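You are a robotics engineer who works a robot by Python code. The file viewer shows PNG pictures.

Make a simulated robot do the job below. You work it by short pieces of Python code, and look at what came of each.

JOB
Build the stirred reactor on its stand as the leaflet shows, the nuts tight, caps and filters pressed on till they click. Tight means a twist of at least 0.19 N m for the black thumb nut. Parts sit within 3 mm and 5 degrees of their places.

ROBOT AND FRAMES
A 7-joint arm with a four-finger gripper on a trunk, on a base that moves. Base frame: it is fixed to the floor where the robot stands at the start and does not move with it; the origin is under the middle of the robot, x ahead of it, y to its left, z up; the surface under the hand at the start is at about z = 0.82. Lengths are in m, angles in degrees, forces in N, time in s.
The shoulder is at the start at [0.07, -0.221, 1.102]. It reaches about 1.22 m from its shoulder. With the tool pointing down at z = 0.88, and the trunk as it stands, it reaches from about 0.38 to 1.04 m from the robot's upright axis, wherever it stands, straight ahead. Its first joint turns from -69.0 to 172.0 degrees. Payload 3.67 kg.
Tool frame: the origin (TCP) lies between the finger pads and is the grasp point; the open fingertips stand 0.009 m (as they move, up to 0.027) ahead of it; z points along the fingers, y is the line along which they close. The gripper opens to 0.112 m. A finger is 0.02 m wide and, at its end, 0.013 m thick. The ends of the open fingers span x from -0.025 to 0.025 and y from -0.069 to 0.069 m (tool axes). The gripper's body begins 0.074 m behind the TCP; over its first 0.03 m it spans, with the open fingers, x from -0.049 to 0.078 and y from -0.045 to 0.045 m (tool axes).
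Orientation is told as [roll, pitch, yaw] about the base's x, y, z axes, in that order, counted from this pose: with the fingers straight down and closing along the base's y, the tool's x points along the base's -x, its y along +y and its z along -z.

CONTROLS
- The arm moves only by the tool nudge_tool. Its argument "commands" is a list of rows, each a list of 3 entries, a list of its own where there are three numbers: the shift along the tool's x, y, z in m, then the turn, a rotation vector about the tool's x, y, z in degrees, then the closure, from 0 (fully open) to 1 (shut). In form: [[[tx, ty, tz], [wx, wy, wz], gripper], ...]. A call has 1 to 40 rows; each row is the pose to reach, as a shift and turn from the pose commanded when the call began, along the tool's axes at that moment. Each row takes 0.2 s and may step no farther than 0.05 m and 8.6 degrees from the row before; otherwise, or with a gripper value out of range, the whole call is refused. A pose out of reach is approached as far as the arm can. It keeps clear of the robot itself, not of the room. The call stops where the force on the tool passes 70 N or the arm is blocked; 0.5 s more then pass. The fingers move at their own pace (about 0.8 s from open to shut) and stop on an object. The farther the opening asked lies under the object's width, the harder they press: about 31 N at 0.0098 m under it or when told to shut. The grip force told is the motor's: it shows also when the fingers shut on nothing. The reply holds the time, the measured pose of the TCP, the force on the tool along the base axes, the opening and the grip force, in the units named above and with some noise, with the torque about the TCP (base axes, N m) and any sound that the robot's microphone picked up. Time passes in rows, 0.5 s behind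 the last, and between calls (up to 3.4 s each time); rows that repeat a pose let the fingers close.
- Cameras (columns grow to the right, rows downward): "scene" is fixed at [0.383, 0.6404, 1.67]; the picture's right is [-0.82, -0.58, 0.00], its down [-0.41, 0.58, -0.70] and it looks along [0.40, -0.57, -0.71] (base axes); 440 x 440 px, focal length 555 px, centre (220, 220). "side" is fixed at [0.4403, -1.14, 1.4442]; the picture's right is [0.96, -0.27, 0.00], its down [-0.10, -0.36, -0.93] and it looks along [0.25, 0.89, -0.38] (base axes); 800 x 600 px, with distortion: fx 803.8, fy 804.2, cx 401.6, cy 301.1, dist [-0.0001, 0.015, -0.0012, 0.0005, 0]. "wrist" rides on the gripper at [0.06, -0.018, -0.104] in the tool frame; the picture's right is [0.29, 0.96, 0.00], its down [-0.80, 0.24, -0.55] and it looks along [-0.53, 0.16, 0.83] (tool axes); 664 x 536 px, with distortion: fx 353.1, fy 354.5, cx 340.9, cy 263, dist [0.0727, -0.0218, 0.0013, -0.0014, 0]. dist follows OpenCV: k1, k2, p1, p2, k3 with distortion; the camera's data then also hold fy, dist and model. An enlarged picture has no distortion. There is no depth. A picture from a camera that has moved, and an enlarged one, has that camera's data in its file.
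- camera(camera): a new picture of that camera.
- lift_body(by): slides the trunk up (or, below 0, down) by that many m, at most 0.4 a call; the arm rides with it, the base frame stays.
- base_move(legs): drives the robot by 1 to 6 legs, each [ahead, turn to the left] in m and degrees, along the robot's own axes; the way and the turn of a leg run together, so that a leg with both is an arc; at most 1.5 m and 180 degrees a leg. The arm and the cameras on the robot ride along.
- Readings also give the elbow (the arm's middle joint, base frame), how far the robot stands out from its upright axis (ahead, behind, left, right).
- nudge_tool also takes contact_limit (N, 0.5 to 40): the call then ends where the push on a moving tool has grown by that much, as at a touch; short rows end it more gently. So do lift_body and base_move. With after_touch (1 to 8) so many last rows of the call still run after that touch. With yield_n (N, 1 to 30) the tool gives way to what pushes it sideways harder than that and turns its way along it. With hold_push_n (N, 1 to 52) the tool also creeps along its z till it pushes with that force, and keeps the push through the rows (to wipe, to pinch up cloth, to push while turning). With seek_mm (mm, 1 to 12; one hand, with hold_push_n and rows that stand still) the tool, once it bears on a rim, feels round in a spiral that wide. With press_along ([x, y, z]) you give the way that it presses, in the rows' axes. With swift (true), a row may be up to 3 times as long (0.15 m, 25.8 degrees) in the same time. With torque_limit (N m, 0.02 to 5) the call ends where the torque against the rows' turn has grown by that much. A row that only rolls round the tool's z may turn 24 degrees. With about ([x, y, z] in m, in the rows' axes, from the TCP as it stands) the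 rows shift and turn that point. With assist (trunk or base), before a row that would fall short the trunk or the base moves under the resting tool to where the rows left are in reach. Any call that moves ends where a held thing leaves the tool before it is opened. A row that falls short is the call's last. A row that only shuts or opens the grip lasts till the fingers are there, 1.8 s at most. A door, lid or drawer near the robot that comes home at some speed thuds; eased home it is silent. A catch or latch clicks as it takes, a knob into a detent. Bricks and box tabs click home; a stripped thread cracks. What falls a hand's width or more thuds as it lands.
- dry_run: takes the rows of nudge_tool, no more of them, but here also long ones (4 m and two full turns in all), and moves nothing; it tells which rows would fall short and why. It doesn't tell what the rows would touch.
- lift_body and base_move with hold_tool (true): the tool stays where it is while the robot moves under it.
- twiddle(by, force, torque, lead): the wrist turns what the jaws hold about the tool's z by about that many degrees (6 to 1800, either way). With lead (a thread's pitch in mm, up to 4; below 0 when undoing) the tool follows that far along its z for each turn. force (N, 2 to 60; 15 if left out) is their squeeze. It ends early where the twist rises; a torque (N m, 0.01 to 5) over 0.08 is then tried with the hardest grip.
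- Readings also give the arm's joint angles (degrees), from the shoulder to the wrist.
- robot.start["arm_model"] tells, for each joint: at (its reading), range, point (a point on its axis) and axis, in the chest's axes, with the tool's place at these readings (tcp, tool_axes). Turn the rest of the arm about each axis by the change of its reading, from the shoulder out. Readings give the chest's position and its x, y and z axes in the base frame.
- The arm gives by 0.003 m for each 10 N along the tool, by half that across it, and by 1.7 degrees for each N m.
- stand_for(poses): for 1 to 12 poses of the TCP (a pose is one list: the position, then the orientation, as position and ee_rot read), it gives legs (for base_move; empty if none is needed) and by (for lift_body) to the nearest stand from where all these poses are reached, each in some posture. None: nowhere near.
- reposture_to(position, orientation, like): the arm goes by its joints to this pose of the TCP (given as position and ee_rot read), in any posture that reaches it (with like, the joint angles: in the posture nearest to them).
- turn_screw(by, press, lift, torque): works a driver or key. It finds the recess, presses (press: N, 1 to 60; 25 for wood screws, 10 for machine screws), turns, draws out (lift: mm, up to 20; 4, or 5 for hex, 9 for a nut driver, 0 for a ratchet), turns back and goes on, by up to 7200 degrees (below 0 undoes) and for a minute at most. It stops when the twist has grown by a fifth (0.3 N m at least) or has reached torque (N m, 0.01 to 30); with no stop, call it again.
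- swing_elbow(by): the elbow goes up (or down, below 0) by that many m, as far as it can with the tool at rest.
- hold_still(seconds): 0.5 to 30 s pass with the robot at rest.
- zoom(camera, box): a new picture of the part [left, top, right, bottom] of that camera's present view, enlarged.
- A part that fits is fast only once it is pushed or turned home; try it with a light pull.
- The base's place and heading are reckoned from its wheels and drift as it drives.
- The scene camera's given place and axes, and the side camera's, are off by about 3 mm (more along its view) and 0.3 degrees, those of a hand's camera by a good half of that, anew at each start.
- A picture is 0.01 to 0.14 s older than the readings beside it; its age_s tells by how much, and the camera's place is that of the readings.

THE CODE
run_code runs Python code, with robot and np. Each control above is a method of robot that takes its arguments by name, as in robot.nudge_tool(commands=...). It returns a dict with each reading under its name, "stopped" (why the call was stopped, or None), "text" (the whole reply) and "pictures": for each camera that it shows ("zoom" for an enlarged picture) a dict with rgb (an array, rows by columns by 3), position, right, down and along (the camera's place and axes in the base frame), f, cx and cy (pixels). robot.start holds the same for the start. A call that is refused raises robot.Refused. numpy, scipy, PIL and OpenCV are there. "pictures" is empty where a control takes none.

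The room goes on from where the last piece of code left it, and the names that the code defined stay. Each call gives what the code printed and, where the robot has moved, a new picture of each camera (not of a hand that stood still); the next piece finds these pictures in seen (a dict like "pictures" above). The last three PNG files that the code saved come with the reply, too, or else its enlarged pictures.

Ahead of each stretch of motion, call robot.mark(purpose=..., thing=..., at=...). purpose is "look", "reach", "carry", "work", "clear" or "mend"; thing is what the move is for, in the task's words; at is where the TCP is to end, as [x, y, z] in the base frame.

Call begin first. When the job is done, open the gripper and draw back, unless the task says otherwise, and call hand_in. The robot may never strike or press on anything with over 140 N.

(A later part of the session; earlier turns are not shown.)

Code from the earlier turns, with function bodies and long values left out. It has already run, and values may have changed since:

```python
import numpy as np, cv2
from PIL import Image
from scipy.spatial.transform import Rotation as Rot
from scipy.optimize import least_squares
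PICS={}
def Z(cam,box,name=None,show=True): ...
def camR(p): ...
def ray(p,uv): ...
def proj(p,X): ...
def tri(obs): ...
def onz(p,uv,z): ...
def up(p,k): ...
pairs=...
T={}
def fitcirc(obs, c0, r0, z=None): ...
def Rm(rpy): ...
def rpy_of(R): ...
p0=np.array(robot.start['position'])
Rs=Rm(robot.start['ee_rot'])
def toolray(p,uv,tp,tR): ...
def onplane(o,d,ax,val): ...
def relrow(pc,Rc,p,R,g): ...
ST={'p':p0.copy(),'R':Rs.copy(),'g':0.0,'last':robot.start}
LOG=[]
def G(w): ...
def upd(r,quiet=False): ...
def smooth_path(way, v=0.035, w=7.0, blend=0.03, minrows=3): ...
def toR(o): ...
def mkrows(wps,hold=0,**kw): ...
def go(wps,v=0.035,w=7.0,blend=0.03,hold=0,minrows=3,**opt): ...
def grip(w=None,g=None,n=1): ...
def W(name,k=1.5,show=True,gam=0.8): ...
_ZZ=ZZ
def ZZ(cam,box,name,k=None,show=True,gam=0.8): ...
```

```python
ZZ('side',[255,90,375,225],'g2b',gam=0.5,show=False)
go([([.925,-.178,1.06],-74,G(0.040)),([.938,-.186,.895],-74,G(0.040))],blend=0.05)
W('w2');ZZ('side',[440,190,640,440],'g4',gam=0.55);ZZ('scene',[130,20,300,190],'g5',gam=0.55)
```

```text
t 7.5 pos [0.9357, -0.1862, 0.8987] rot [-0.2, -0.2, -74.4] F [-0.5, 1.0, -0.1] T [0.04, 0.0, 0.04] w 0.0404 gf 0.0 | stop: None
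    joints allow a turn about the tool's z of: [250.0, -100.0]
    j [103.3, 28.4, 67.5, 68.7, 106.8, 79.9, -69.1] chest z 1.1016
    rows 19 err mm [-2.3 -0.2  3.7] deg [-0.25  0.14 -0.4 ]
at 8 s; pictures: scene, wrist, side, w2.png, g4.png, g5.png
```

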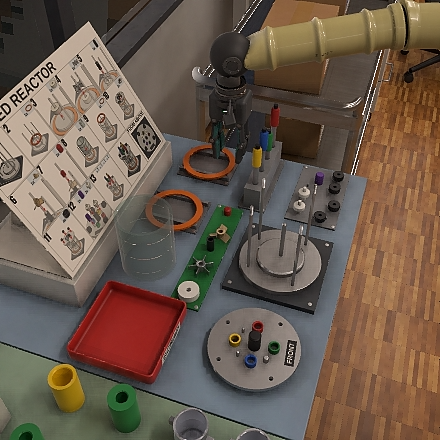

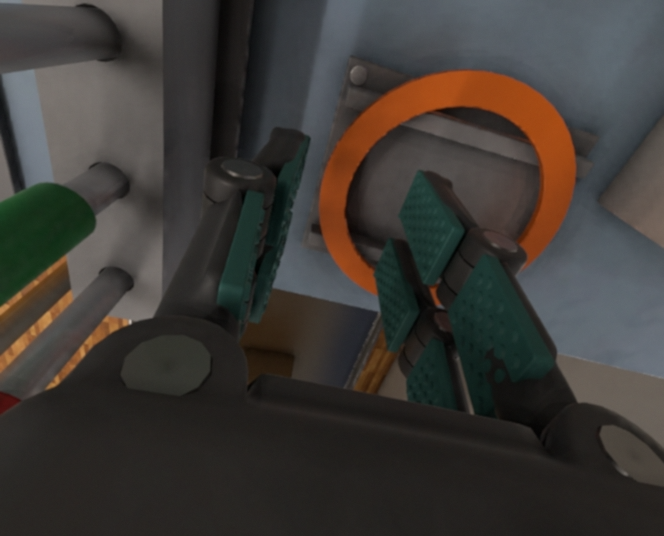

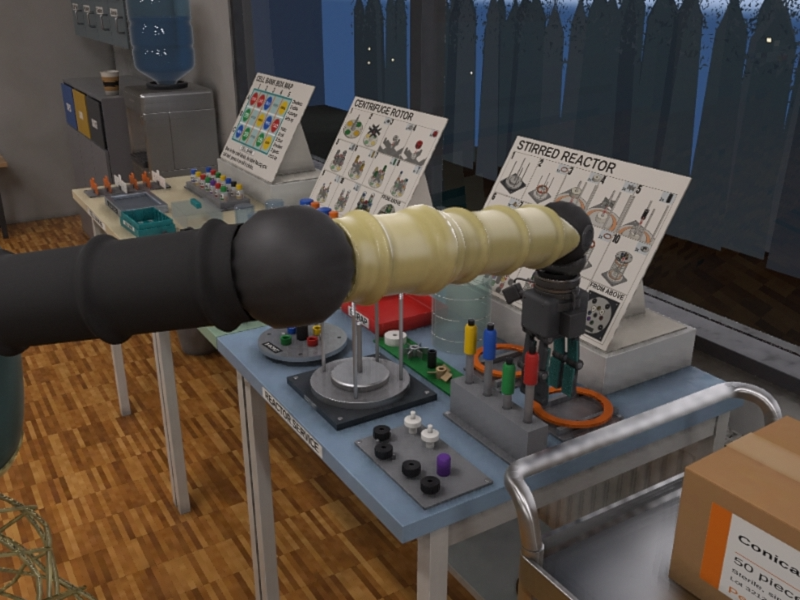

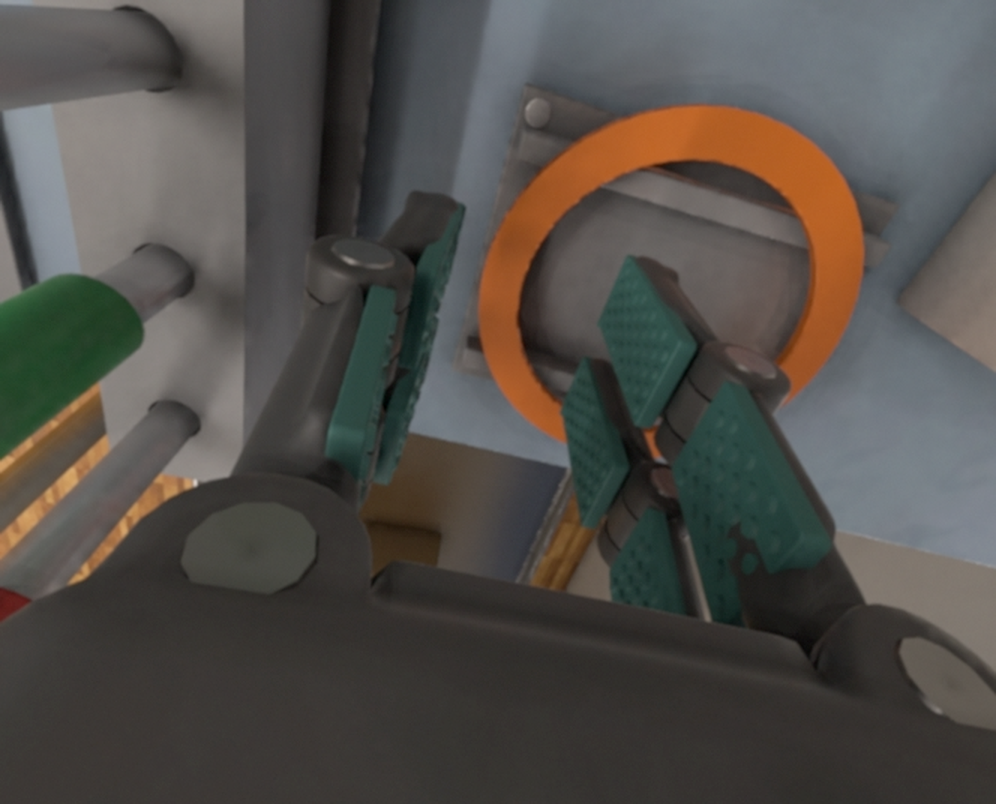

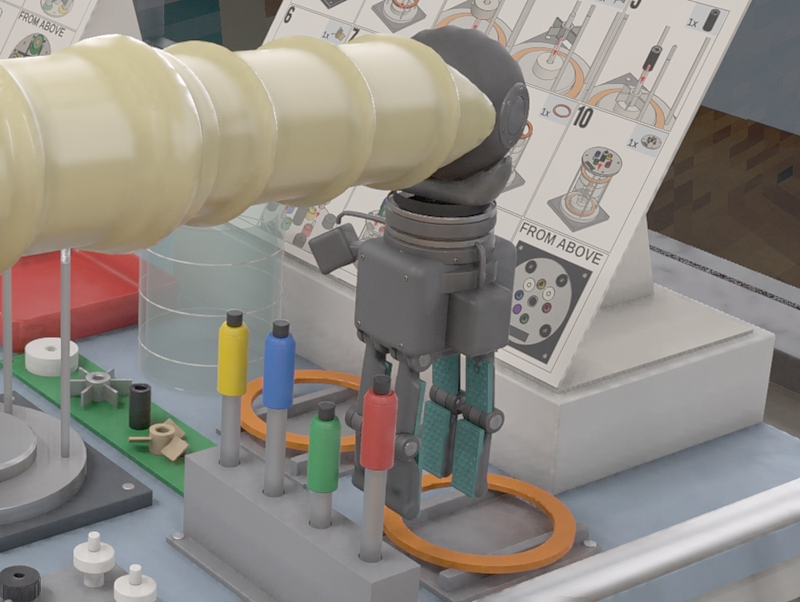

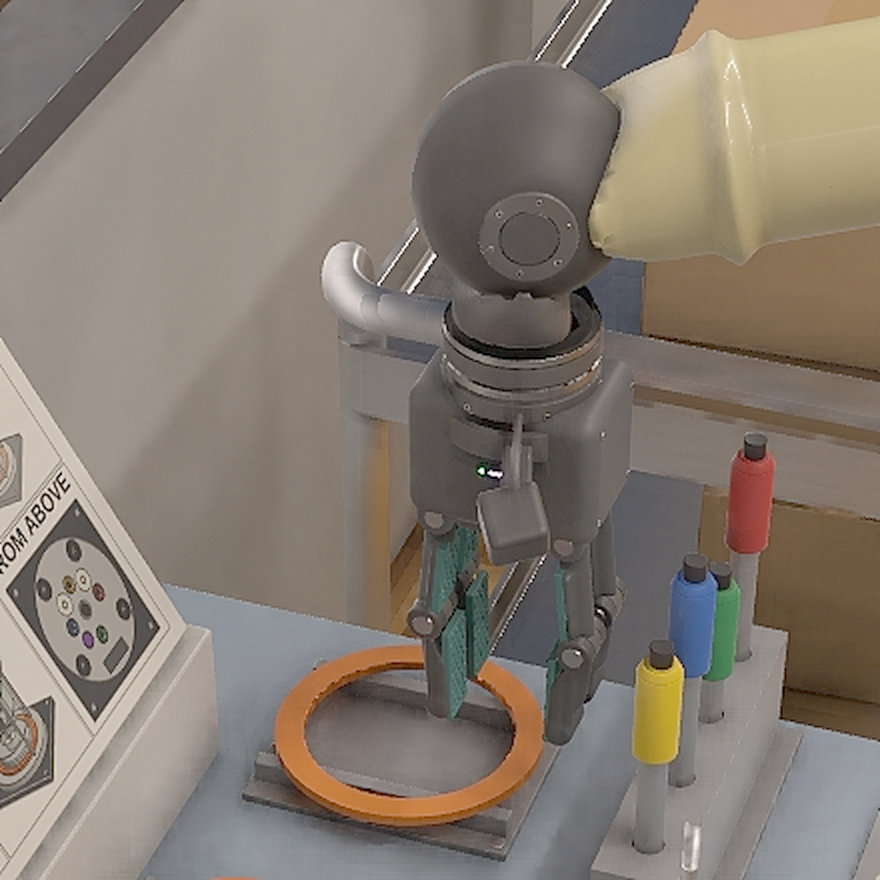

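```python
print(ST['last']['elbow'])
ZZ('side',[490,275,623,405],'g4a',gam=0.55);ZZ('scene',[190,85,270,165],'g5a',gam=0.55);ZZ('wrist',[200,50,600,360],'w2a')
```

```text
[0.534, -0.4366, 1.199]
at 8 s; pictures: g4a.png, g5a.png, w2a.png
```

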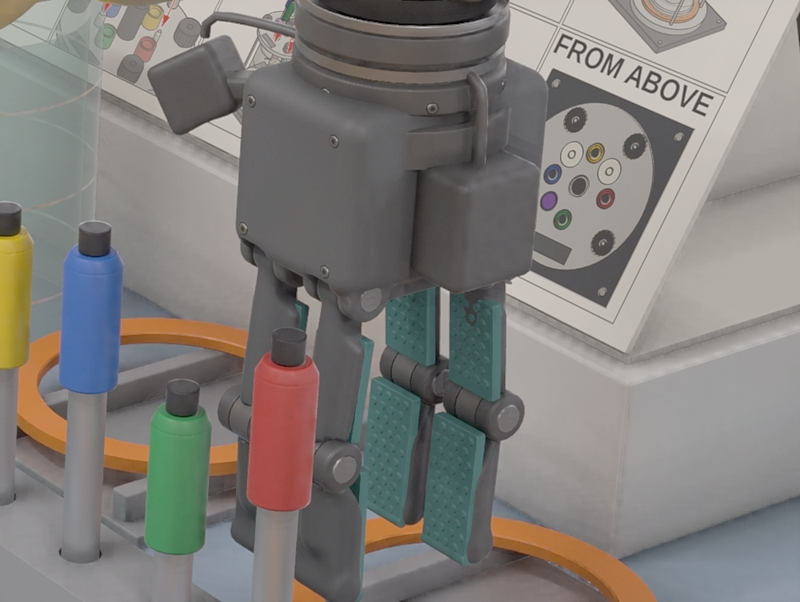

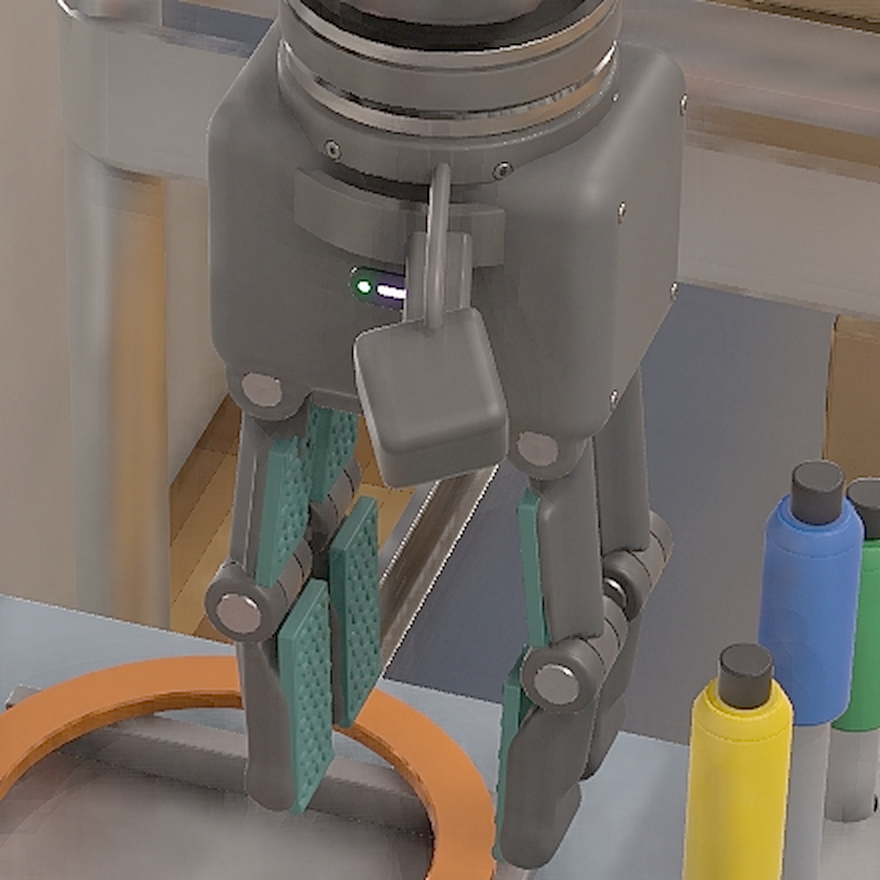

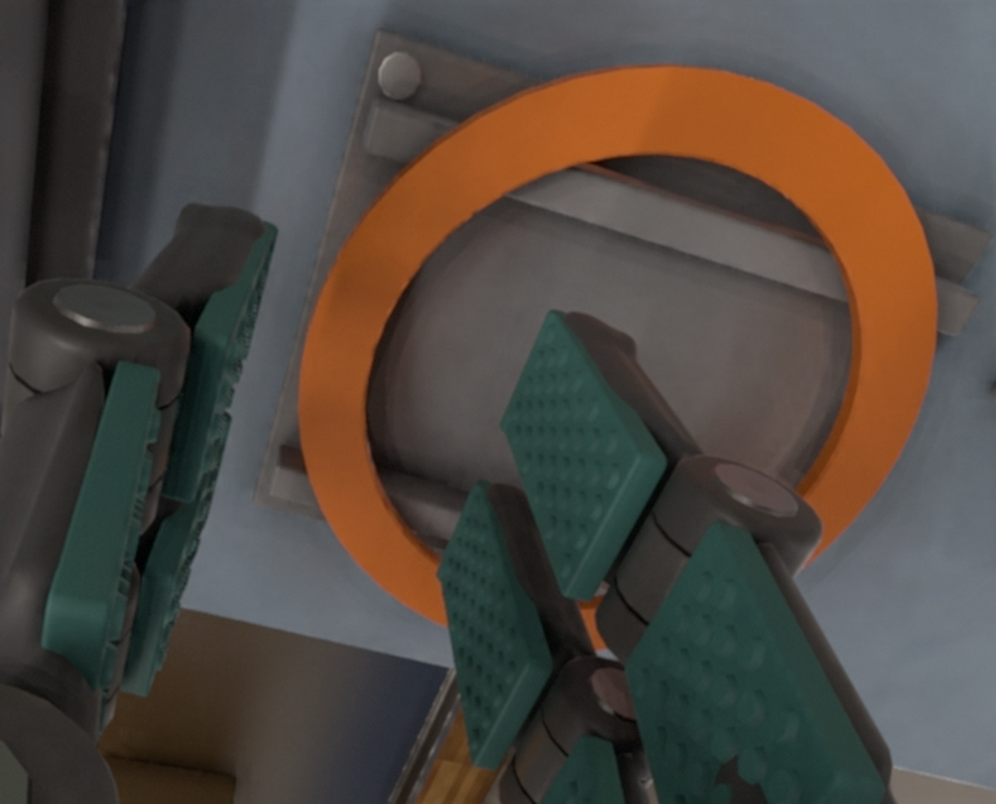

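```python
MNT=[]
def addmnt(p,tp,tR): MNT.append((tR.T@(p['position']-tp),camR(p)@tR))
for n in ('w0u','w1','w2'): addmnt(PICS[n],PICS[n]['tp'],PICS[n]['tR'])
print([m[0] for m in MNT])
def mount():
    return np.mean([m[0] for m in MNT],0),Rot.from_matrix([m[1] for m in MNT]).mean().as_matrix()
def toolpose(p):
    mp,mR=mount(); tR=camR(p).T@mR; return np.array(p['position'])-tR@mp,tR
POSEPIC={'g1':'w0u','g3':'w1','g2b':'w1','g4a':'w2','g5a':'w2'}
OBS={k:list(v) for k,v in pairs.items()}
def add(pic,**kw):
    for k,uv in kw.items(): OBS.setdefault(k,[]).append((pic,uv))
add('w1a',scr_FL=(66,271),scr_BL=(409,745),hFR=(364,256),hBR=(633,499),hBL=(879,296),pgreen=(551,100),pblue=(760,118),pred=(525,330),pyellow=(717,345),knob_top=(653,232),pinP=(661,57),pinL=(777,239),pinR=(614,381),strip1=(675,716))
add('w1b',scr_BL=(525,128),strip1=(818,97),strip2=(195,614),white_top=(790,225),rush_top=(597,341),sleeve_top=(444,453),prop_top=(326,467),redcap_top=(181,573),BL_top=(285,521),ringAs=(446,550))
add('c1',scr_BL=(35,774));add('c6',scr_BL=(655,676),strip2=(567,8),redcap_top=(638,33),ringAs=(341,223))
add('c4',strip2=(676,567),redcap_top=(740,589),ringAs=(468,764),ringBs=(728,382));add('c5',pinL=(319,456),pinR=(363,258))
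add('s2',scr_FL=(80,288));add('s6',scr_FL=(306,495));add('g1',scr_FL=(244,216))
add('wf2',hFL=(739,325),hBL=(764,542),hBR=(583,559),pgreen=(590,361),pblue=(710,435),pyellow=(650,519),pinP=(662,378),pinL=(702,494),knob_top=(601,472),white_top=(534,728),strip1=(584,670))
add('w2a',ringBs=(399,75)); add('w1',nut2=(129,336),nut3=(95,380),nut4=(63,404))
TOBS=[('g5a','piv',1,1,(261,388)),('g5a','piv',1,-1,(537,449)),('g4a','piv',-1,-1,(371,301)),('g3','piv',1,1,(319,520)),
('g5a','k2',1,1,(238,612)),('g5a','k2',1,-1,(555,683)),('g4a','k2',-1,-1,(345,470)),('g4a','k2',-1,1,(509,419)),('w2a','k2',1,-1,(105,306)),('w2a','k2',1,1,(757,490)),
('g3','k1',1,1,(211,706)),('g3','k1',1,-1,(607,609)),('w1','k1',1,-1,(229,226)),('w1','k1',1,1,(851,402)),
('g1','su',-1,1,(405,286)),('g1','su',1,1,(614,398)),('g1','sl',-1,1,(366,419)),('g1','sl',1,1,(561,529)),
('g4a','su',1,-1,(252,101)),('g4a','su',-1,-1,(334,141)),('g4a','sl',1,-1,(244,229)),('g4a','sl',-1,-1,(325,271)),
('g5a','su',1,-1,(622,212)),('g5a','su',-1,-1,(684,104)),('g5a','sl',1,-1,(614,399)),('g5a','sl',-1,-1,(674,291)),
('g3','su',1,1,(268,324)),('g3','su',-1,1,(200,224)),('g3','sl',1,1,(256,478))]
TP={'piv':[.028,.03,-.07],'k2':[.026,.03,-.02],'k1':[.026,.048,-.025],'su':[.02,.045,-.125],'sl':[.02,.045,-.083]}
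CAL={'scene':np.zeros(6),'side':np.zeros(6),'wrist':np.zeros(6)}
def corr(p,cal=None):
    if isinstance(p,str): p=PICS[p]
    c=(cal or CAL)[p['cam']]; R=camR(p); q=dict(p)
    q['position']=np.array(p['position'])+R.T@c[:3]
    R2=Rot.from_rotvec(c[3:]).as_matrix()@R; q['right'],q['down'],q['along']=R2; return q
def BA(verbose=True):
    global CAL
    names=[k for k in OBS if len({(PICS[p]['cam'],tuple(np.round(PICS[p]['position'],3))) for p,_ in OBS[k]})>1]; tn=list(TP)
    x0=np.r_[CAL['scene'],CAL['side'],CAL['wrist'],np.concatenate([tri([(corr(p),uv) for p,uv in OBS[k]])[0] for k in names]),np.concatenate([TP[k] for k in tn])]
    def cr(p,uv):
        o,d=ray(PICS[p],uv); dc=camR(PICS[p])@d; return dc/dc[2]
    items=[(k,p,cr(p,uv),camR(PICS[p]),np.array(PICS[p]['position']),i,None) for i,k in enumerate(names) for p,uv in OBS[k]]
    for p,k,sx,sy,uv in TOBS:
        items.append((k,p,cr(p,uv),camR(PICS[p]),np.array(PICS[p]['position']),len(names)+tn.index(k),(toolpose(PICS[POSEPIC.get(p,p)]),np.array([sx,sy,1]))))
    ci={'scene':0,'side':6,'wrist':12}
    def res(x):
        X=x[18:].reshape(-1,3); out=[]; dR={c:Rot.from_rotvec(x[i+3:i+6]).as_matrix() for c,i in ci.items()}
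        for k,p,dc,R,o,i,t in items:
            P=X[i] if t is None else t[0][0]+t[0][1]@(X[i]*t[1]); c=PICS[p]['cam']
            q=dR[c]@(R@(P-o)-x[ci[c]:ci[c]+3]); s=np.hypot(0.00015,1.2*q[2]/PICS[p]['f'])
            out+=list((q[:2]-dc[:2]*q[2])/s)
        for a in ('shaft','FL','BL','FR'):
            out+=list((X[names.index(a+'_top')]-X[names.index(a+'_bot')])[:2]/0.0003)
        for c,i in ci.items():
            k=0.6 if c=='wrist' else 1
            out+=list(x[i:i+3]/(k*np.array([.003,.003,.005])))+list(x[i+3:i+6]/np.radians(.3*k))
        return np.array(out)
    s=least_squares(res,x0,x_scale=0.001,loss='soft_l1',f_scale=1.5)
    x=s.x; CAL={c:x[i:i+6] for c,i in ci.items()}; X=x[18:].reshape(-1,3)
    cov=np.linalg.inv(s.jac.T@s.jac); sd=np.sqrt(np.diag(cov))
    for i,k in enumerate(names): T[k]=X[i]
    for i,k in enumerate(tn): TP[k]=X[len(names)+i]
    r=res(x); print('rms',np.sqrt(np.mean(r**2)))
    for c in CAL: print(c,np.round(CAL[c][:3]*1000,2),np.round(np.degrees(CAL[c][3:]),3),'sd',np.round(sd[ci[c]:ci[c]+3]*1000,2))
    for j,it in enumerate(items):
        if np.hypot(*r[2*j:2*j+2])>2.5: print('  outlier',it[0],it[1],np.round(r[2*j:2*j+2],1))
    if verbose:
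        for i,k in enumerate(names+tn): print(k,X[i],np.round(sd[18+3*i:21+3*i]*1000,2))
BA()
```

```text
[array([ 0.0611, -0.0176, -0.1038]), array([ 0.0609, -0.0169, -0.1037]), array([ 0.0597, -0.0177, -0.106 ])]
rms 0.6012324293557542
scene [2.96 0.26 4.4 ] [-0.223 -0.077  0.365] sd [0.47 1.31 1.42]
side [ 2.66 -0.87  1.98] [-0.142  0.042  0.187] sd [1.52 2.12 1.2 ]
wrist [-2.09  0.61 -0.53] [0.183 0.197 0.091] sd [0.2  1.03 1.59]
  outlier knob_top w1a [0.5 2.7]
  outlier hBR wf2 [ 1.8 -1.8]
shaft_top [ 0.692  -0.0089  0.943 ] [0.29 0.36 1.87]
shaft_bot [ 0.692  -0.009   0.8574] [0.31 0.36 1.9 ]
FL_top [0.6407 0.0323 1.0051] [0.27 0.37 1.86]
FL_bot [0.6407 0.0322 0.8453] [0.3  0.37 1.91]
BL_top [0.7333 0.0427 1.0052] [0.27 0.29 1.88]
BL_bot [0.7333 0.0426 0.8457] [0.32 0.33 1.93]
FR_bot [ 0.6707 -0.0715  0.8454] [0.3  0.37 1.88]
BR_bot [ 0.7544 -0.0304  0.8454] [0.37 0.44 1.91]
scr_FR [ 0.6391 -0.1058  0.8342] [0.36 0.46 1.87]
scr_BR [ 0.7885 -0.0625  0.8348] [0.36 0.43 1.91]
filt1 [ 0.7361 -0.1607  0.8607] [0.31 0.39 1.86]
filt2 [ 0.7486 -0.2037  0.8607] [0.32 0.4  1.85]
nut1 [ 0.688  -0.1658  0.8425] [0.33 0.41 1.85]
FR_top [ 0.6707 -0.0714  1.005 ] [0.26 0.36 1.84]
white_top [0.7941 0.1502 0.8408] [0.42 0.35 1.98]
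rush_top [0.8126 0.0881 0.8426] [0.39 0.35 1.96]
sleeve_top [0.8278 0.0353 0.8568] [0.36 0.35 1.93]
prop_top [ 0.8312 -0.0052  0.8426] [0.35 0.36 1.92]
knob_top [0.6289 0.1812 0.874 ] [0.39 0.32 1.95]
hFL [0.5733 0.2159 0.8403] [0.39 0.39 1.97]
hFR [0.6154 0.1166 0.8403] [0.33 0.34 1.93]
hBR [0.6935 0.1672 0.8406] [0.38 0.35 1.97]
hBL [0.6641 0.2368 0.8405] [0.4  0.35 1.99]
pgreen [0.5979 0.1678 0.8517] [0.33 0.31 1.94]
pred [0.6422 0.1496 0.8519] [0.35 0.34 1.95]
pyellow [0.6601 0.1942 0.8521] [0.37 0.33 1.96]
pblue [0.6159 0.2123 0.8517] [0.36 0.33 1.96]
pinP [0.5976 0.1934 0.851 ] [0.35 0.32 1.95]
purple [ 0.7467 -0.271   0.8526] [0.34 0.42 1.85]
nut2 [ 0.6786 -0.2129  0.8425] [0.33 0.43 1.85]
nut3 [ 0.7037 -0.2638  0.8426] [0.34 0.43 1.84]
nut4 [ 0.7161 -0.307   0.8426] [0.35 0.45 1.84]
trayS1 [ 0.6552 -0.1646  0.8274] [0.35 0.44 1.86]
trayS2 [ 0.7972 -0.3034  0.8275] [0.36 0.42 1.86]
yel_top [ 0.8319 -0.1326  0.9837] [0.32 0.43 1.86]
blu_top [ 0.8442 -0.1755  0.9936] [0.33 0.44 1.85]
grn_top [ 0.8566 -0.2187  0.9587] [0.35 0.45 1.85]
red_top [ 0.8691 -0.2616  0.9936] [0.37 0.46 1.84]
yel_hole [ 0.8319 -0.133   0.8818] [0.36 0.44 1.89]
blu_hole [ 0.844  -0.1766  0.8818] [0.42 0.51 1.89]
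red_hole [ 0.8692 -0.2627  0.8819] [0.37 0.45 1.87]
scr_FL [0.5957 0.0437 0.834 ] [0.31 0.35 1.89]
scr_BL [0.7454 0.0872 0.8341] [0.47 0.44 2.04]
pinL [0.6417 0.2122 0.8513] [0.4  0.35 2.01]
pinR [0.6604 0.1681 0.8509] [0.41 0.38 2.04]
strip1 [0.7633 0.1664 0.8304] [0.84 0.39 2.33]
strip2 [ 0.8867 -0.0786  0.8256] [1.09 1.31 2.47]
redcap_top [ 0.8577 -0.0674  0.842 ] [1.   1.24 2.43]
ringAs [0.8867 0.0143 0.8268] [0.87 0.84 2.25]
ringBs [ 0.9175 -0.1477  0.8274] [0.28 0.33 1.99]
piv [ 0.0267  0.028  -0.0794] [0.5  0.2  1.88]
k2 [ 0.0266  0.0336 -0.0245] [0.33 0.17 1.89]
k1 [ 0.0266  0.0506 -0.0296] [0.33 0.22 1.89]
su [ 0.0189  0.0405 -0.1304] [0.15 0.21 1.83]
sl [ 0.0189  0.0405 -0.0884] [0.16 0.22 1.84]
at 8 s; pictures: none, as the robot has not moved
```

```python
for i in range(4):
    r=robot.hold_still(seconds=0.5); p=robot.camera(camera='wrist')['pictures']['wrist']
    tR=Rm(r['ee_rot']); print(r['time'],r['position'],r['ee_rot'],r['contact_force'],p['position'],tR.T@(p['position']-np.array(r['position'])),r['joint angles'])
print(PICS['w2']['position'],PICS['w2a']['position'])
print(r['text'])
```

```text
8.0 [0.9357, -0.1862, 0.8987] [-0.2, -0.2, -74.4] [-0.5, 0.8, 0.4] [ 0.9029 -0.133   1.0046] [ 0.0597 -0.0177 -0.106 ] [103.3, 28.4, 67.5, 68.7, 106.8, 79.9, -69.1]
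8.5 [0.9357, -0.1862, 0.8987] [-0.2, -0.2, -74.4] [-0.7, 0.3, -0.2] [ 0.9029 -0.133   1.0046] [ 0.0597 -0.0177 -0.106 ] [103.3, 28.4, 67.5, 68.7, 106.8, 79.9, -69.1]
9.0 [0.9357, -0.1862, 0.8987] [-0.2, -0.2, -74.4] [0.1, -0.1, 0.6] [ 0.9029 -0.133   1.0046] [ 0.0597 -0.0177 -0.106 ] [103.3, 28.4, 67.5, 68.7, 106.8, 79.9, -69.1]
9.6 [0.9357, -0.1862, 0.8987] [-0.2, -0.2, -74.4] [-0.7, 0.6, 0.0] [ 0.9029 -0.133   1.0046] [ 0.0597 -0.0177 -0.106 ] [103.3, 28.4, 67.5, 68.7, 106.8, 79.9, -69.1]
[ 0.9029 -0.133   1.0046] [ 0.9029 -0.133   1.0046]
time: 9.6
position: [0.9357, -0.1862, 0.8987]
ee_rot: [-0.2, -0.2, -74.4]
contact_force: [-0.7, 0.6, 0.0]
mean force: [0.09, 0.14, 0.06]
ft_torque: [0.01, -0.01, 0.02]
width: 0.0404
grip_force: 0.1
joint angles: [103.3, 28.4, 67.5, 68.7, 106.8, 79.9, -69.1]
elbow: [0.534, -0.4366, 1.199]
trunk travel left (down, up): [-0.55, 0.29]
robot x, y, heading: [0.0024, -0.0005, -0.0]
stands out: [0.996, 0.28, 0.3, 0.536]
chest position: [0.0002, -0.0003, 1.1016]
chest axes: [[1.0, 0.0, -0.0003], [0.0, 1.0, 0.0005], [0.0003, -0.0005, 1.0]]
at 10 s; pictures: scene, wrist, side
```

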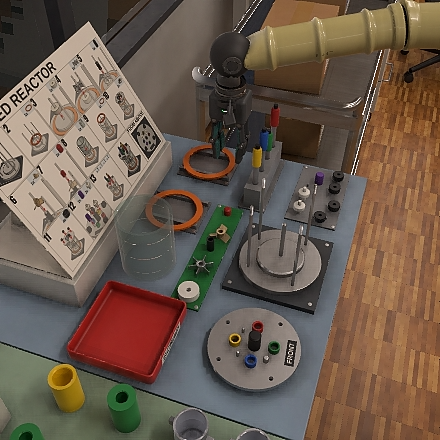

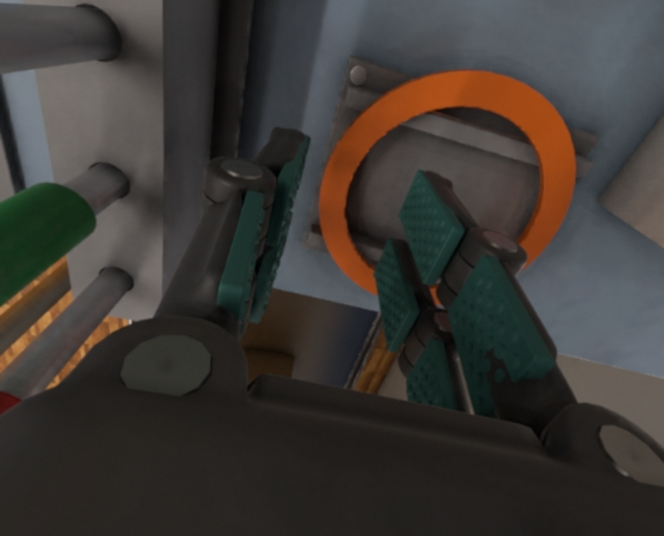

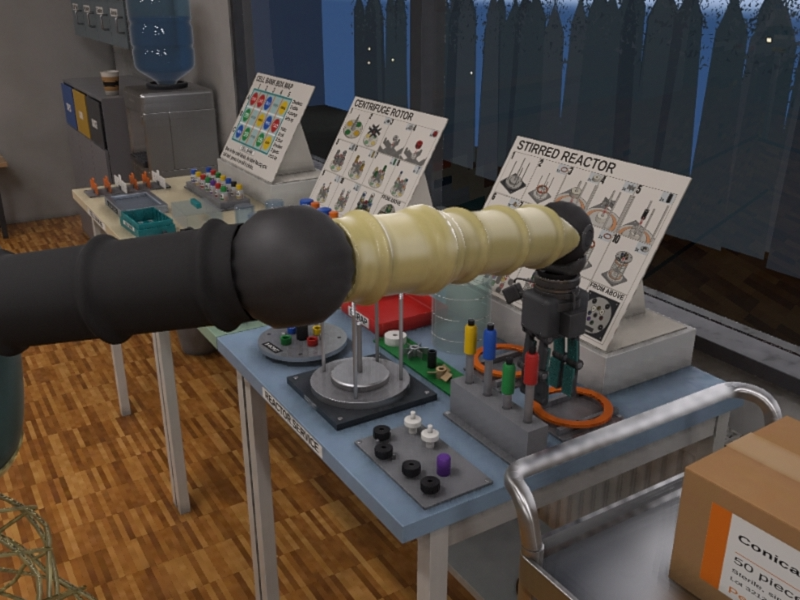

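```python
def tipz(w): return 0.0272-(0.055-np.sqrt(0.055**2-(w/2+0.0134-0.028)**2))
print(tipz(.112),tipz(.0404),tipz(0.018),tipz(0))
TOBS+=[('g4a','ti2',-1,1,(423,540)),('g4a','to2',-1,1,(462,565)),('g4a','to2',1,1,(365,503)),('g4a','ti2',1,1,(401,527)),
('g5a','to2',1,1,(301,813)),('g5a','ti2',1,1,(333,757)),('g5a','ti2',-1,1,(347,727)),('g5a','to2',-1,1,(381,672)),
('w2a','to2',1,1,(553,311)),('w2a','ti2',1,1,(502,428)),('w2a','ti2',-1,1,(479,481)),('w2a','to2',-1,1,(437,576)),('w2a','to2',1,-1,(277,227)),
('wf1','to0',1,1,(521,85)),('wf1','ti0',1,1,(425,234)),('wf1','ti0',-1,1,(381,301)),('wf1','to0',-1,1,(305,419)),
('wf2','to0',1,-1,(598,86)),('wf2','ti0',1,-1,(587,292)),('wf2','ti0',-1,-1,(579,388)),('wf2','to0',-1,-1,(572,551))]
TP.update(ti2=[.005,.0202,.027],to2=[.025,.0202,.027],ti0=[.005,.056,.009],to0=[.025,.056,.009])
TZ={'ti2':tipz(.0404),'to2':tipz(.0404),'ti0':0.009,'to0':0.009}
PE={}   # error of each hand pose (base frame shift, turn about the TCP)
def posekey(name):
    p=PICS[POSEPIC.get(name,name)]
    return tuple(np.round(p['position'],4)) if p['cam']=='wrist' else None
def corr(p,cal=None):
    key=None
    if isinstance(p,str): p=PICS[p]
    c=(cal or CAL)[p['cam']]; R=camR(p); o=np.array(p['position'],float); q=dict(p)
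    if p['cam']=='wrist' and tuple(np.round(o,4)) in PE:
        e=PE[tuple(np.round(o,4))]; tp,_=toolpose(p); dR=Rot.from_rotvec(e[3:]).as_matrix()
        o=tp+e[:3]+dR@(o-tp); R=R@dR.T
    q['position']=o+R.T@c[:3]
    q['right'],q['down'],q['along']=Rot.from_rotvec(c[3:]).as_matrix()@R; return q
SIGP=0.001
def BA(verbose=True):
    global CAL
    names=[k for k in OBS if len({(PICS[p]['cam'],tuple(np.round(PICS[p]['position'],3))) for p,_ in OBS[k]})>1]; tn=list(TP)
    keys=[]
    for p in [p for k in names for p,_ in OBS[k]]+[t[0] for t in TOBS]:
        k=posekey(p)
        if k is not None and k not in keys: keys.append(k)
    nk=len(keys); o0=18+6*nk
    x0=np.r_[CAL['scene'],CAL['side'],CAL['wrist'],np.concatenate([PE.get(k,np.zeros(6)) for k in keys]),np.concatenate([tri([(corr(p),uv) for p,uv in OBS[k]])[0] for k in names]),np.concatenate([TP[k] for k in tn])]
    def cr(p,uv):
        o,d=ray(PICS[p],uv); dc=camR(PICS[p])@d; return dc/dc[2]
    it=[(k,p,uv,i,None) for i,k in enumerate(names) for p,uv in OBS[k]]+[(k,p,uv,len(names)+tn.index(k),np.array([sx,sy,1.])) for p,k,sx,sy,uv in TOBS]
    DC=np.array([cr(a[1],a[2]) for a in it]); RR=np.array([camR(PICS[a[1]]) for a in it]); OO=np.array([PICS[a[1]]['position'] for a in it]); FF=np.array([PICS[a[1]]['f'] for a in it])
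    IX=np.array([a[3] for a in it]); IST=np.array([a[4] is not None for a in it]); SG=np.array([np.ones(3) if a[4] is None else a[4] for a in it])
    CI=np.array([['scene','side','wrist'].index(PICS[a[1]]['cam']) for a in it]); KI=np.array([keys.index(posekey(a[1])) if posekey(a[1]) in keys else 0 for a in it])
    tps=[toolpose(PICS[POSEPIC.get(a[1],a[1])]) if posekey(a[1]) else (np.zeros(3),np.eye(3)) for a in it]; TPp=np.array([t[0] for t in tps]); TPR=np.array([t[1] for t in tps])
    mv=lambda M,v:np.einsum('nij,nj->ni',M,v); mtv=lambda M,v:np.einsum('nji,nj->ni',M,v)
    vert=[(names.index(a+'_top'),names.index(a+'_bot')) for a in ('shaft','FL','BL','FR','BR') if a+'_top' in names and a+'_bot' in names]
    def res(x):
        X=x[o0:].reshape(-1,3); C=x[:18].reshape(3,6); E=x[18:o0].reshape(-1,6)
        dR=Rot.from_rotvec(C[:,3:]).as_matrix()[CI]; eR=Rot.from_rotvec(E[:,3:]).as_matrix()[KI]; et=E[KI,:3]
        P=X[IX]*SG
        P=np.where(IST[:,None],TPp+et+mv(eR,mv(TPR,P)),P)
        P=np.where((CI==2)[:,None],TPp+mtv(eR,P-TPp-et),P)
        q=mv(dR,mv(RR,P-OO)-C[CI,:3]); s=np.hypot(0.00015,1.2*q[:,2]/FF)
        out=[((q[:,:2]-DC[:,:2]*q[:,2:])/s[:,None]).ravel()]
        out+=[(X[a]-X[b])[:2]/0.0003 for a,b in vert]
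        out+=[[(X[len(names)+tn.index(k)][2]-z)/0.0005] for k,z in TZ.items()]
        out+=[(C[:,:3]/(np.array([[1],[1],[.6]])*np.array([.003,.003,.005]))).ravel(),(C[:,3:]/np.radians([[.3],[.3],[.18]])).ravel(),(E[:,:3]/SIGP).ravel(),(E[:,3:]/np.radians(.1)).ravel()]
        return np.concatenate(out)
    s=least_squares(res,x0,x_scale=0.001,loss='soft_l1',f_scale=1.5)
    x=s.x; CAL={c:x[6*i:6*i+6] for i,c in enumerate(['scene','side','wrist'])}; X=x[o0:].reshape(-1,3)
    sd=np.sqrt(np.diag(np.linalg.inv(s.jac.T@s.jac)))
    for i,k in enumerate(names): T[k]=X[i]
    for i,k in enumerate(tn): TP[k]=X[len(names)+i]
    r=res(x); print('rms',np.sqrt(np.mean(r**2)))
    for i,c in enumerate(CAL): print(c,np.round(CAL[c][:3]*1000,2),np.round(np.degrees(CAL[c][3:]),3),'sd',np.round(sd[6*i:6*i+3]*1000,2))
    for i,k in enumerate(keys):
        PE[k]=x[18+6*i:24+6*i]; print(' pose',np.array(k),np.round(PE[k][:3]*1000,2),np.round(np.degrees(PE[k][3:]),2),'sd',np.round(sd[18+6*i:21+6*i]*1000,2))
    for j,a in enumerate(it):
        if np.hypot(*r[2*j:2*j+2])>2.5: print('  outlier',a[0],a[1],np.round(r[2*j:2*j+2],1))
    if verbose:
        for i,k in enumerate(names+tn):
            if verbose is True or k in verbose: print(k,X[i],np.round(sd[o0+3*i:o0+3+3*i]*1000,2))
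BA(['shaft_top','shaft_bot','FL_top','FL_bot','ringBs','hFL']+list(TP))
def fc(obs,c0,r0,z=None): return fitcirc([(corr(p),pts) for p,pts in obs],c0,r0,z)
print('ringB out',fc([('c4',[(385,205),(801,207),(590,76),(590,342)]),('s3',[(357,385),(754,420),(530,304),(600,503)]),('w2a',[(300,400),(670,66),(937,310),(400,600),(850,135),(400,178)])],[.98,-.17,.84],.06))
print('ringB in',fc([('c4',[(429,205),(757,208),(590,102),(590,315)]),('s3',[(392,388),(712,416),(530,324),(600,480)]),('w2a',[(366,410),(650,155),(858,320),(410,528),(455,230)])],[.98,-.17,.84],.05))
print('ringB bottom out',fc([('c4',[(590,355)]),('s3',[(600,517)]),('g4a',[(150,474)])][:2],[.98,-.17,.84],.06,z=0.835))
```

```text
0.008408286344426735 0.026914166355707186 0.026914166355707186 0.025226785684218118
rms 0.5561950715236696
scene [ 1.84 -0.05  4.45] [-0.093 -0.141  0.308] sd [1.1  1.17 1.98]
side [0.22 0.12 1.99] [-0.054 -0.06   0.093] sd [1.76 2.09 2.5 ]
wrist [-2.28 -0.63  2.51] [-0.005  0.196  0.024] sd [0.22 0.27 0.62]
 pose [0.5827 0.1363 1.2212] [-0.3   0.05  1.11] [-0.03 -0.12  0.02] sd [0.63 0.65 0.87]
 pose [0.3718 0.3021 1.2574] [0.41 0.3  0.24] [-0.   -0.03  0.05] sd [0.78 0.79 0.87]
 pose [ 0.9029 -0.133   1.0046] [-0.05 -0.21 -1.3 ] [ 0.02 -0.01 -0.07] sd [0.8  0.81 1.02]
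  outlier knob_top w1a [0.5 2.8]
  outlier to2 g4a [-4.2 -0.3]
shaft_top [ 0.6917 -0.009   0.9401] [0.67 0.72 0.98]
shaft_bot [ 0.6917 -0.009   0.8542] [0.68 0.73 1.04]
FL_top [0.6405 0.0323 1.0023] [0.66 0.72 0.96]
FL_bot [0.6404 0.0323 0.8421] [0.68 0.72 1.06]
hFL [0.5731 0.2163 0.837 ] [0.76 0.81 1.14]
ringBs [ 0.9174 -0.1479  0.8239] [0.86 0.86 1.3 ]
piv [ 0.0261  0.0281 -0.077 ] [0.51 0.19 0.57]
k2 [ 0.0263  0.0334 -0.022 ] [0.27 0.17 0.44]
k1 [ 0.0259  0.0507 -0.0261] [0.37 0.25 0.61]
su [ 0.0189  0.0408 -0.1287] [0.14 0.27 0.48]
sl [ 0.0189  0.0408 -0.0867] [0.15 0.25 0.43]
ti2 [0.0051 0.021  0.027 ] [0.17 0.19 0.32]
to2 [0.0247 0.0207 0.0268] [0.18 0.16 0.32]
ti0 [0.0051 0.0563 0.0091] [0.12 0.29 0.32]
to0 [0.0248 0.0562 0.0088] [0.18 0.29 0.34]
ringB out (array([ 0.9843, -0.1746,  0.0606,  0.8394]), np.float64(0.75))
ringB in (array([ 0.9842, -0.1743,  0.0479,  0.839 ]), np.float64(0.58))
ringB bottom out (array([ 0.981 , -0.1752,  0.0604]), np.float64(0.0))
at 10 s; pictures: none, as the robot has not moved
```

```python
def truepose(name):
    p=PICS[name]; tp,tR=toolpose(p); e=PE.get(tuple(np.round(p['position'],4)),np.zeros(6))
    return tp+e[:3],Rot.from_rotvec(e[3:]).as_matrix()@tR
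def rv(A,B): return np.round(Rot.from_matrix(A@B.T).as_rotvec(degrees=True),2)
cp,cR=truepose('w0u'); print(cp,rpy_of(cR))
for a,b,tg,y in [('w0u','w1',[.64,.115,1.12],-35),('w1','w2',[.938,-.186,.895],-74)]:
    row=relrow(PICS[a]['tp'],PICS[a]['tR'],tg,Rm([0,0,y]),0)
    cp,cR=cp+cR@np.array(row[0]),cR@Rot.from_rotvec(row[1],degrees=True).as_matrix()
    tp,tR=truepose(b); print('cmd',cp,rpy_of(cR),'true',tp,rpy_of(tR),'err',(tp-cp)*1000,rv(tR,cR),'reading-true',(PICS[b]['tp']-tp)*1000)
ux=np.array([np.cos(np.radians(16)),np.sin(np.radians(16)),0]);uy=np.array([-ux[1],ux[0],0])
cB=np.array([.9843,-.1745,0])
for uv in [(365,152),(950,335),(372,102),(275,468),(470,520)]:
    X=onz(corr('w2a'),uv,0.835); print(uv,(X-cB)@ux,(X-cB)@uy)
for pic,uv in [('c4',(590,355)),('s3',(600,517))]:
    for z in (.836,.835,.834): X=onz(corr(pic),uv,z); print(pic,z,np.hypot(*(X-cB)[:2]))
for k in ('FL','FR','BL','BR'):
    d=T[k+'_bot']-T['shaft_bot']; print(k,np.hypot(*d[:2]),np.degrees(np.arctan2(d[1],d[0])))
```

```text
[0.4328 0.3198 1.1531] [ 0.0179 -0.0506  0.0393]
cmd [0.6401 0.1153 1.1197] [  0.0436  -0.0312 -34.9608] true [0.6419 0.1163 1.1176] [  0.1036   0.0489 -34.7892] err [ 1.7896  1.0515 -2.0352] [0.1  0.03 0.17] reading-true [ 0.4431 -0.6272 -0.226 ]
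cmd [ 0.9352 -0.1877  0.8983] [  0.0393  -0.1373 -74.1608] true [ 0.9357 -0.1874  0.899 ] [ -0.1686  -0.2368 -74.4472] err [0.4999 0.3459 0.694 ] [-0.15  0.17 -0.29] reading-true [-0.0111  1.1767 -0.2839]
(365, 152) -0.05974080150697768 0.03221170239482903
(950, 335) 0.05682764488406511 0.03220646278787372
(372, 102) -0.060830289206436135 0.039985786582928576
(275, 468) -0.06030130804816997 -0.03229350188880506
(470, 520) -0.01658779618497226 -0.03288813842496871
c4 0.836 0.0628079451355358
c4 0.835 0.06166863055523286
c4 0.834 0.06052932563408784
s3 0.836 0.06334552292558603
s3 0.835 0.06169614018058855
s3 0.834 0.060050801650916114
FL 0.06579170039333553 141.17215833641632
FR 0.06612420960312435 -108.95685573601364
BL 0.06611532992714526 51.14643028446662
BR 0.06604339985560789 -18.958963824654823
at 10 s; pictures: none, as the robot has not moved
```

```python
ST['cp'],ST['cR']=cp,cR
def est():
    # best guess of the tool's pose: mean of the reading and the hand camera's place
    p=robot.camera(camera='wrist')['pictures']['wrist']; tp,tR=toolpose(p)
    addmnt(p,ST['p'],ST['R'])
    return (tp+ST['p'])/2,tR
def smooth_path(way,v=0.035,w=7.0,blend=0.03,minrows=3):
    P=[np.array(x[0],float) for x in way]; Rr=[x[1] for x in way]; Gs=[x[2] for x in way]
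    L=[max(np.linalg.norm(P[i+1]-P[i]),np.degrees(Rot.from_matrix(Rr[i].T@Rr[i+1]).magnitude())*v/w,1e-5) for i in range(len(P)-1)]
    S=np.r_[0,np.cumsum(L)]
    def at(s):
        i=int(np.clip(np.searchsorted(S,s)-1,0,len(L)-1)); u=np.clip((s-S[i])/L[i],0,1)
        return P[i]+u*(P[i+1]-P[i]), Rr[i]@Rot.from_rotvec(u*Rot.from_matrix(Rr[i].T@Rr[i+1]).as_rotvec()).as_matrix(), Gs[i]+u*(Gs[i+1]-Gs[i])
    def pos(s):
        for i in range(1,len(P)-1):
            b=min(blend,L[i-1]/2,L[i]/2)
            if abs(s-S[i])<b:
                u=(s-S[i]+b)/(2*b); A=at(S[i]-b)[0];C=at(S[i]+b)[0]
                return (1-u)**2*A+2*u*(1-u)*P[i]+u*u*C
        return at(s)[0]
    n=minrows
    while True:
        i=np.arange(n); wt=np.minimum(1,np.minimum((i+0.7)/2.4,((n-i-0.3)/3.6)**1.4))
        if S[-1]/wt.sum()<=v or n>=40: break
        n+=1
    ss=np.cumsum(wt)/wt.sum()*S[-1]
    return [(pos(s),at(s)[1],at(s)[2]) for s in ss]
def mkrows(wps,hold=0,**kw):
    way=[(ST['cp'],ST['cR'],ST['g'])]
    for wp in wps:
        p=wp[0]; o=wp[1] if len(wp)>1 else None; g=wp[2] if len(wp)>2 else None
        way.append((way[-1][0] if p is None else np.array(p,float),way[-1][1] if o is None else toR(o),way[-1][2] if g is None else g))
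    pts=smooth_path(way,**kw)
    gl=ST['g'];rows=[];gend=way[-1][2]
    for i,(p,R,g) in enumerate(pts):
        if all(abs(q[2]-gend)<0.04 for q in pts[i:]): gl=gend
        elif abs(g-gl)>=0.04: gl=g
        rows.append(relrow(ST['cp'],ST['cR'],p,R,gl))
    rows+= [rows[-1]]*hold
    return rows,way[-1]
def after(r,end=None):
    upd(r); ep,eR=est(); ST['ep'],ST['eR']=ep,eR
    if end is not None and not r['stopped']: ST['cp'],ST['cR']=np.array(end[0],float),end[1]
    else: ST['cp'],ST['cR']=ep.copy(),eR.copy()
    print('    est',ep,np.round(rpy_of(eR),2),'est-cmd mm',np.round((ep-ST['cp'])*1000,2),'read-cam',np.round((ST['p']-ep)*2000,2))
    return r
def go(wps,v=0.035,w=7.0,blend=0.03,hold=0,minrows=3,**opt):
    rows,end=mkrows(wps,hold=hold,v=v,w=w,blend=blend,minrows=minrows)
    r=robot.nudge_tool(commands=rows,**opt); ST['g']=rows[-1][2]; print('rows',len(rows),end=' ')
    return after(r,end)
def grip(w=None,g=None,n=1):
    g=G(w) if g is None else g
    r=robot.nudge_tool(commands=[[[0,0,0],[0,0,0],g]]*n); ST['g']=g; return after(r,(ST['cp'],ST['cR']))
go([([.9357,-.1880,.8598],-74)],v=0.015)
grip(0.011)
ZZ('wrist',[200,50,600,360],'w3a');ZZ('scene',[180,120,260,200],'g6',gam=0.6)
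```

```text
rows 6 t 11.1 pos [0.9359, -0.189, 0.8599] rot [-0.1, -0.2, -74.0] F [0.6, -0.4, 0.0] T [-0.01, -0.01, -0.05] w 0.0404 gf 0.0 | stop: None
    joints allow a turn about the tool's z of: [250.0, -100.0]
    j [101.1, 28.4, 66.7, 68.8, 105.8, 77.4, -69.4] chest z 1.1016
    est [ 0.9349 -0.189   0.8601] [ -0.25  -0.27 -73.92] est-cmd mm [-0.81 -1.03  0.34] read-cam [ 2.01  0.07 -0.49]
t 11.6 pos [0.9362, -0.1893, 0.8595] rot [-0.2, -0.2, -74.0] F [0.2, -0.3, 0.3] T [-0.01, 0.0, 0.04] w 0.0191 gf 19.4 | stop: None
    mean force: [0.07, -0.3, 0.34] / joints allow a turn about the tool's z of: [250.0, -100.0]
    j [101.1, 28.4, 66.7, 68.8, 105.8, 77.4, -69.5] chest z 1.1016
    est [ 0.9354 -0.1893  0.8596] [ -0.22  -0.25 -73.94] est-cmd mm [-0.26 -1.32 -0.17] read-cam [ 1.53  0.05 -0.26]
at 12 s; pictures: scene, wrist, side, w3a.png, g6.png
```

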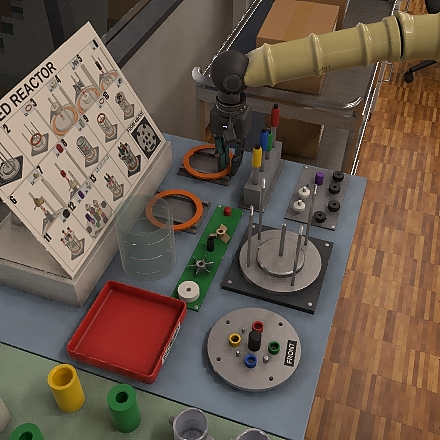

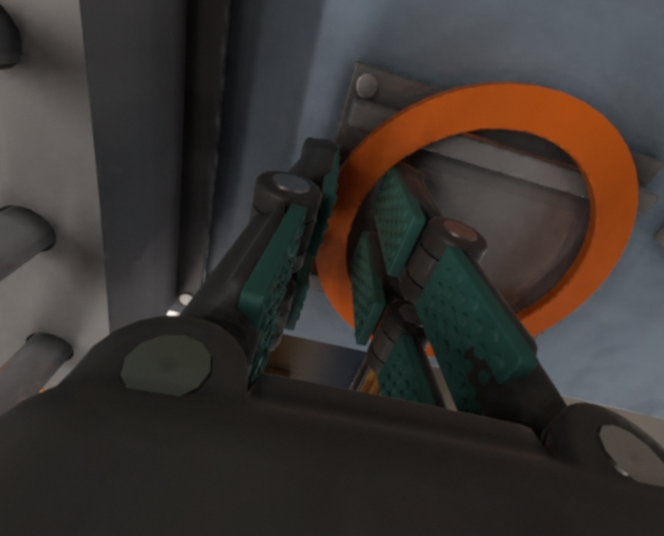

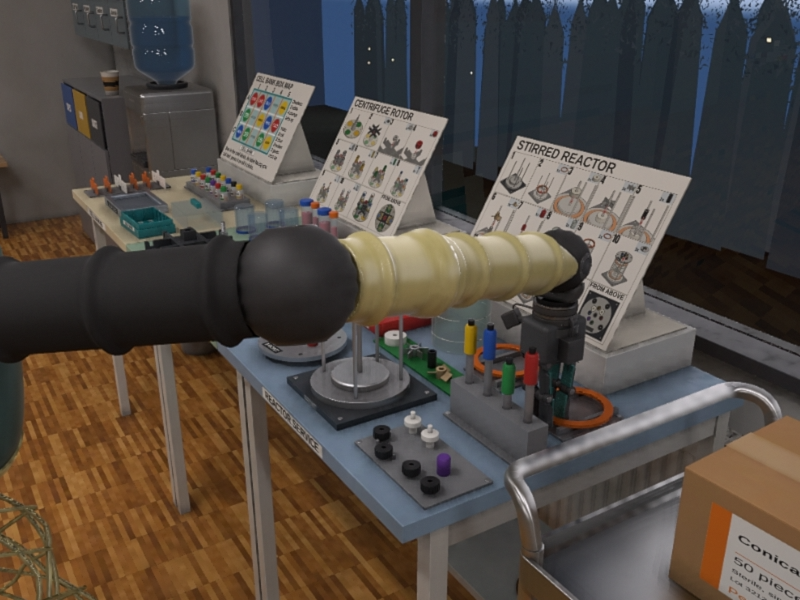

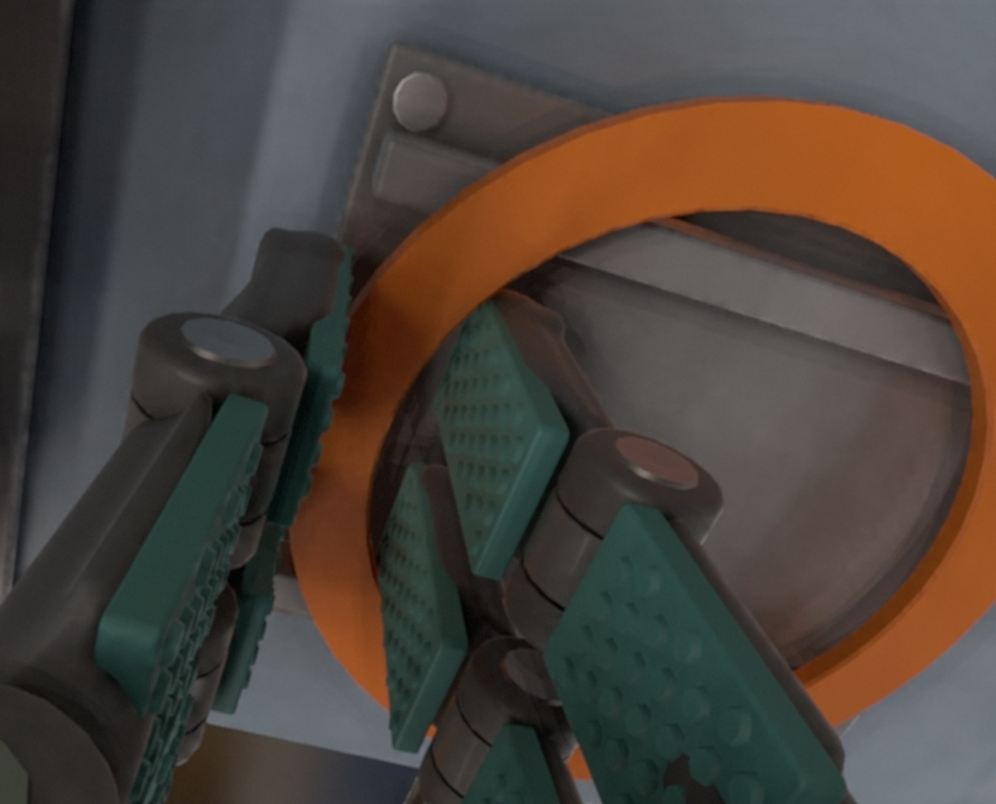

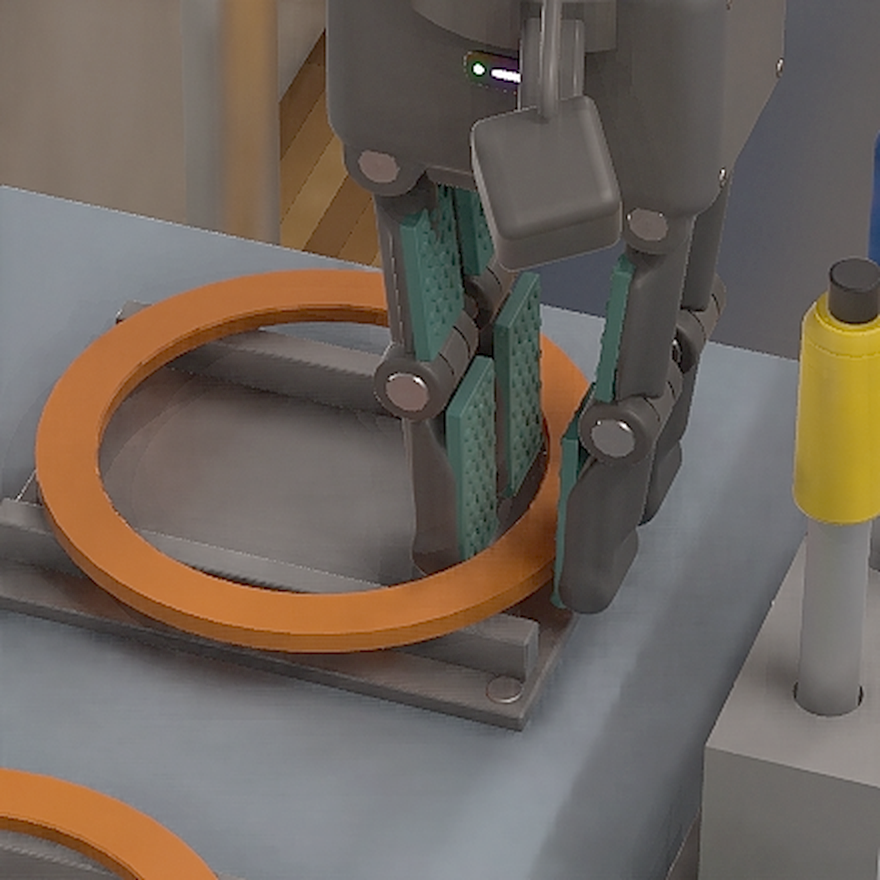

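```python
C=np.array([.6917,-.0090,0]); HD=16.1
def dirv(a): return np.array([np.cos(np.radians(a)),np.sin(np.radians(a)),0])
def zz(p,z): return np.array([p[0],p[1],z])
tr=C-0.0505*dirv(10.6)
robot.mark(purpose='carry',thing='lower orange gasket',at=list(zz(tr,.883)))
go([([.935,-.187,1.065],-74),(zz(tr,1.06)+[.02,-.01,0],-79.4),(zz(tr,1.04),-79.4)],blend=0.05)
ZZ('wrist',[200,30,660,390],'w4a');ZZ('scene',[230,160,330,260],'g7',gam=0.7);ZZ('side',[285,230,435,340],'g8',gam=0.7)
```

```text
rows 19 t 15.8 pos [0.6411, -0.0186, 1.0393] rot [-0.4, 0.0, -79.7] F [-0.5, 0.0, -0.2] T [0.03, 0.05, 0.0] w 0.0191 gf 20.4 | stop: None
    joints allow a turn about the tool's z of: [230.0, -150.0]
    j [120.1, 31.6, 72.6, 111.0, 113.9, 80.8, -26.9] chest z 1.1016
    est [ 0.6411 -0.0187  1.0393] [ -0.2    0.01 -79.59] est-cmd mm [-0.93 -0.39 -0.68] read-cam [-0.07  0.16 -0.05]
at 16 s; pictures: scene, wrist, side, w4a.png, g7.png, g8.png
```

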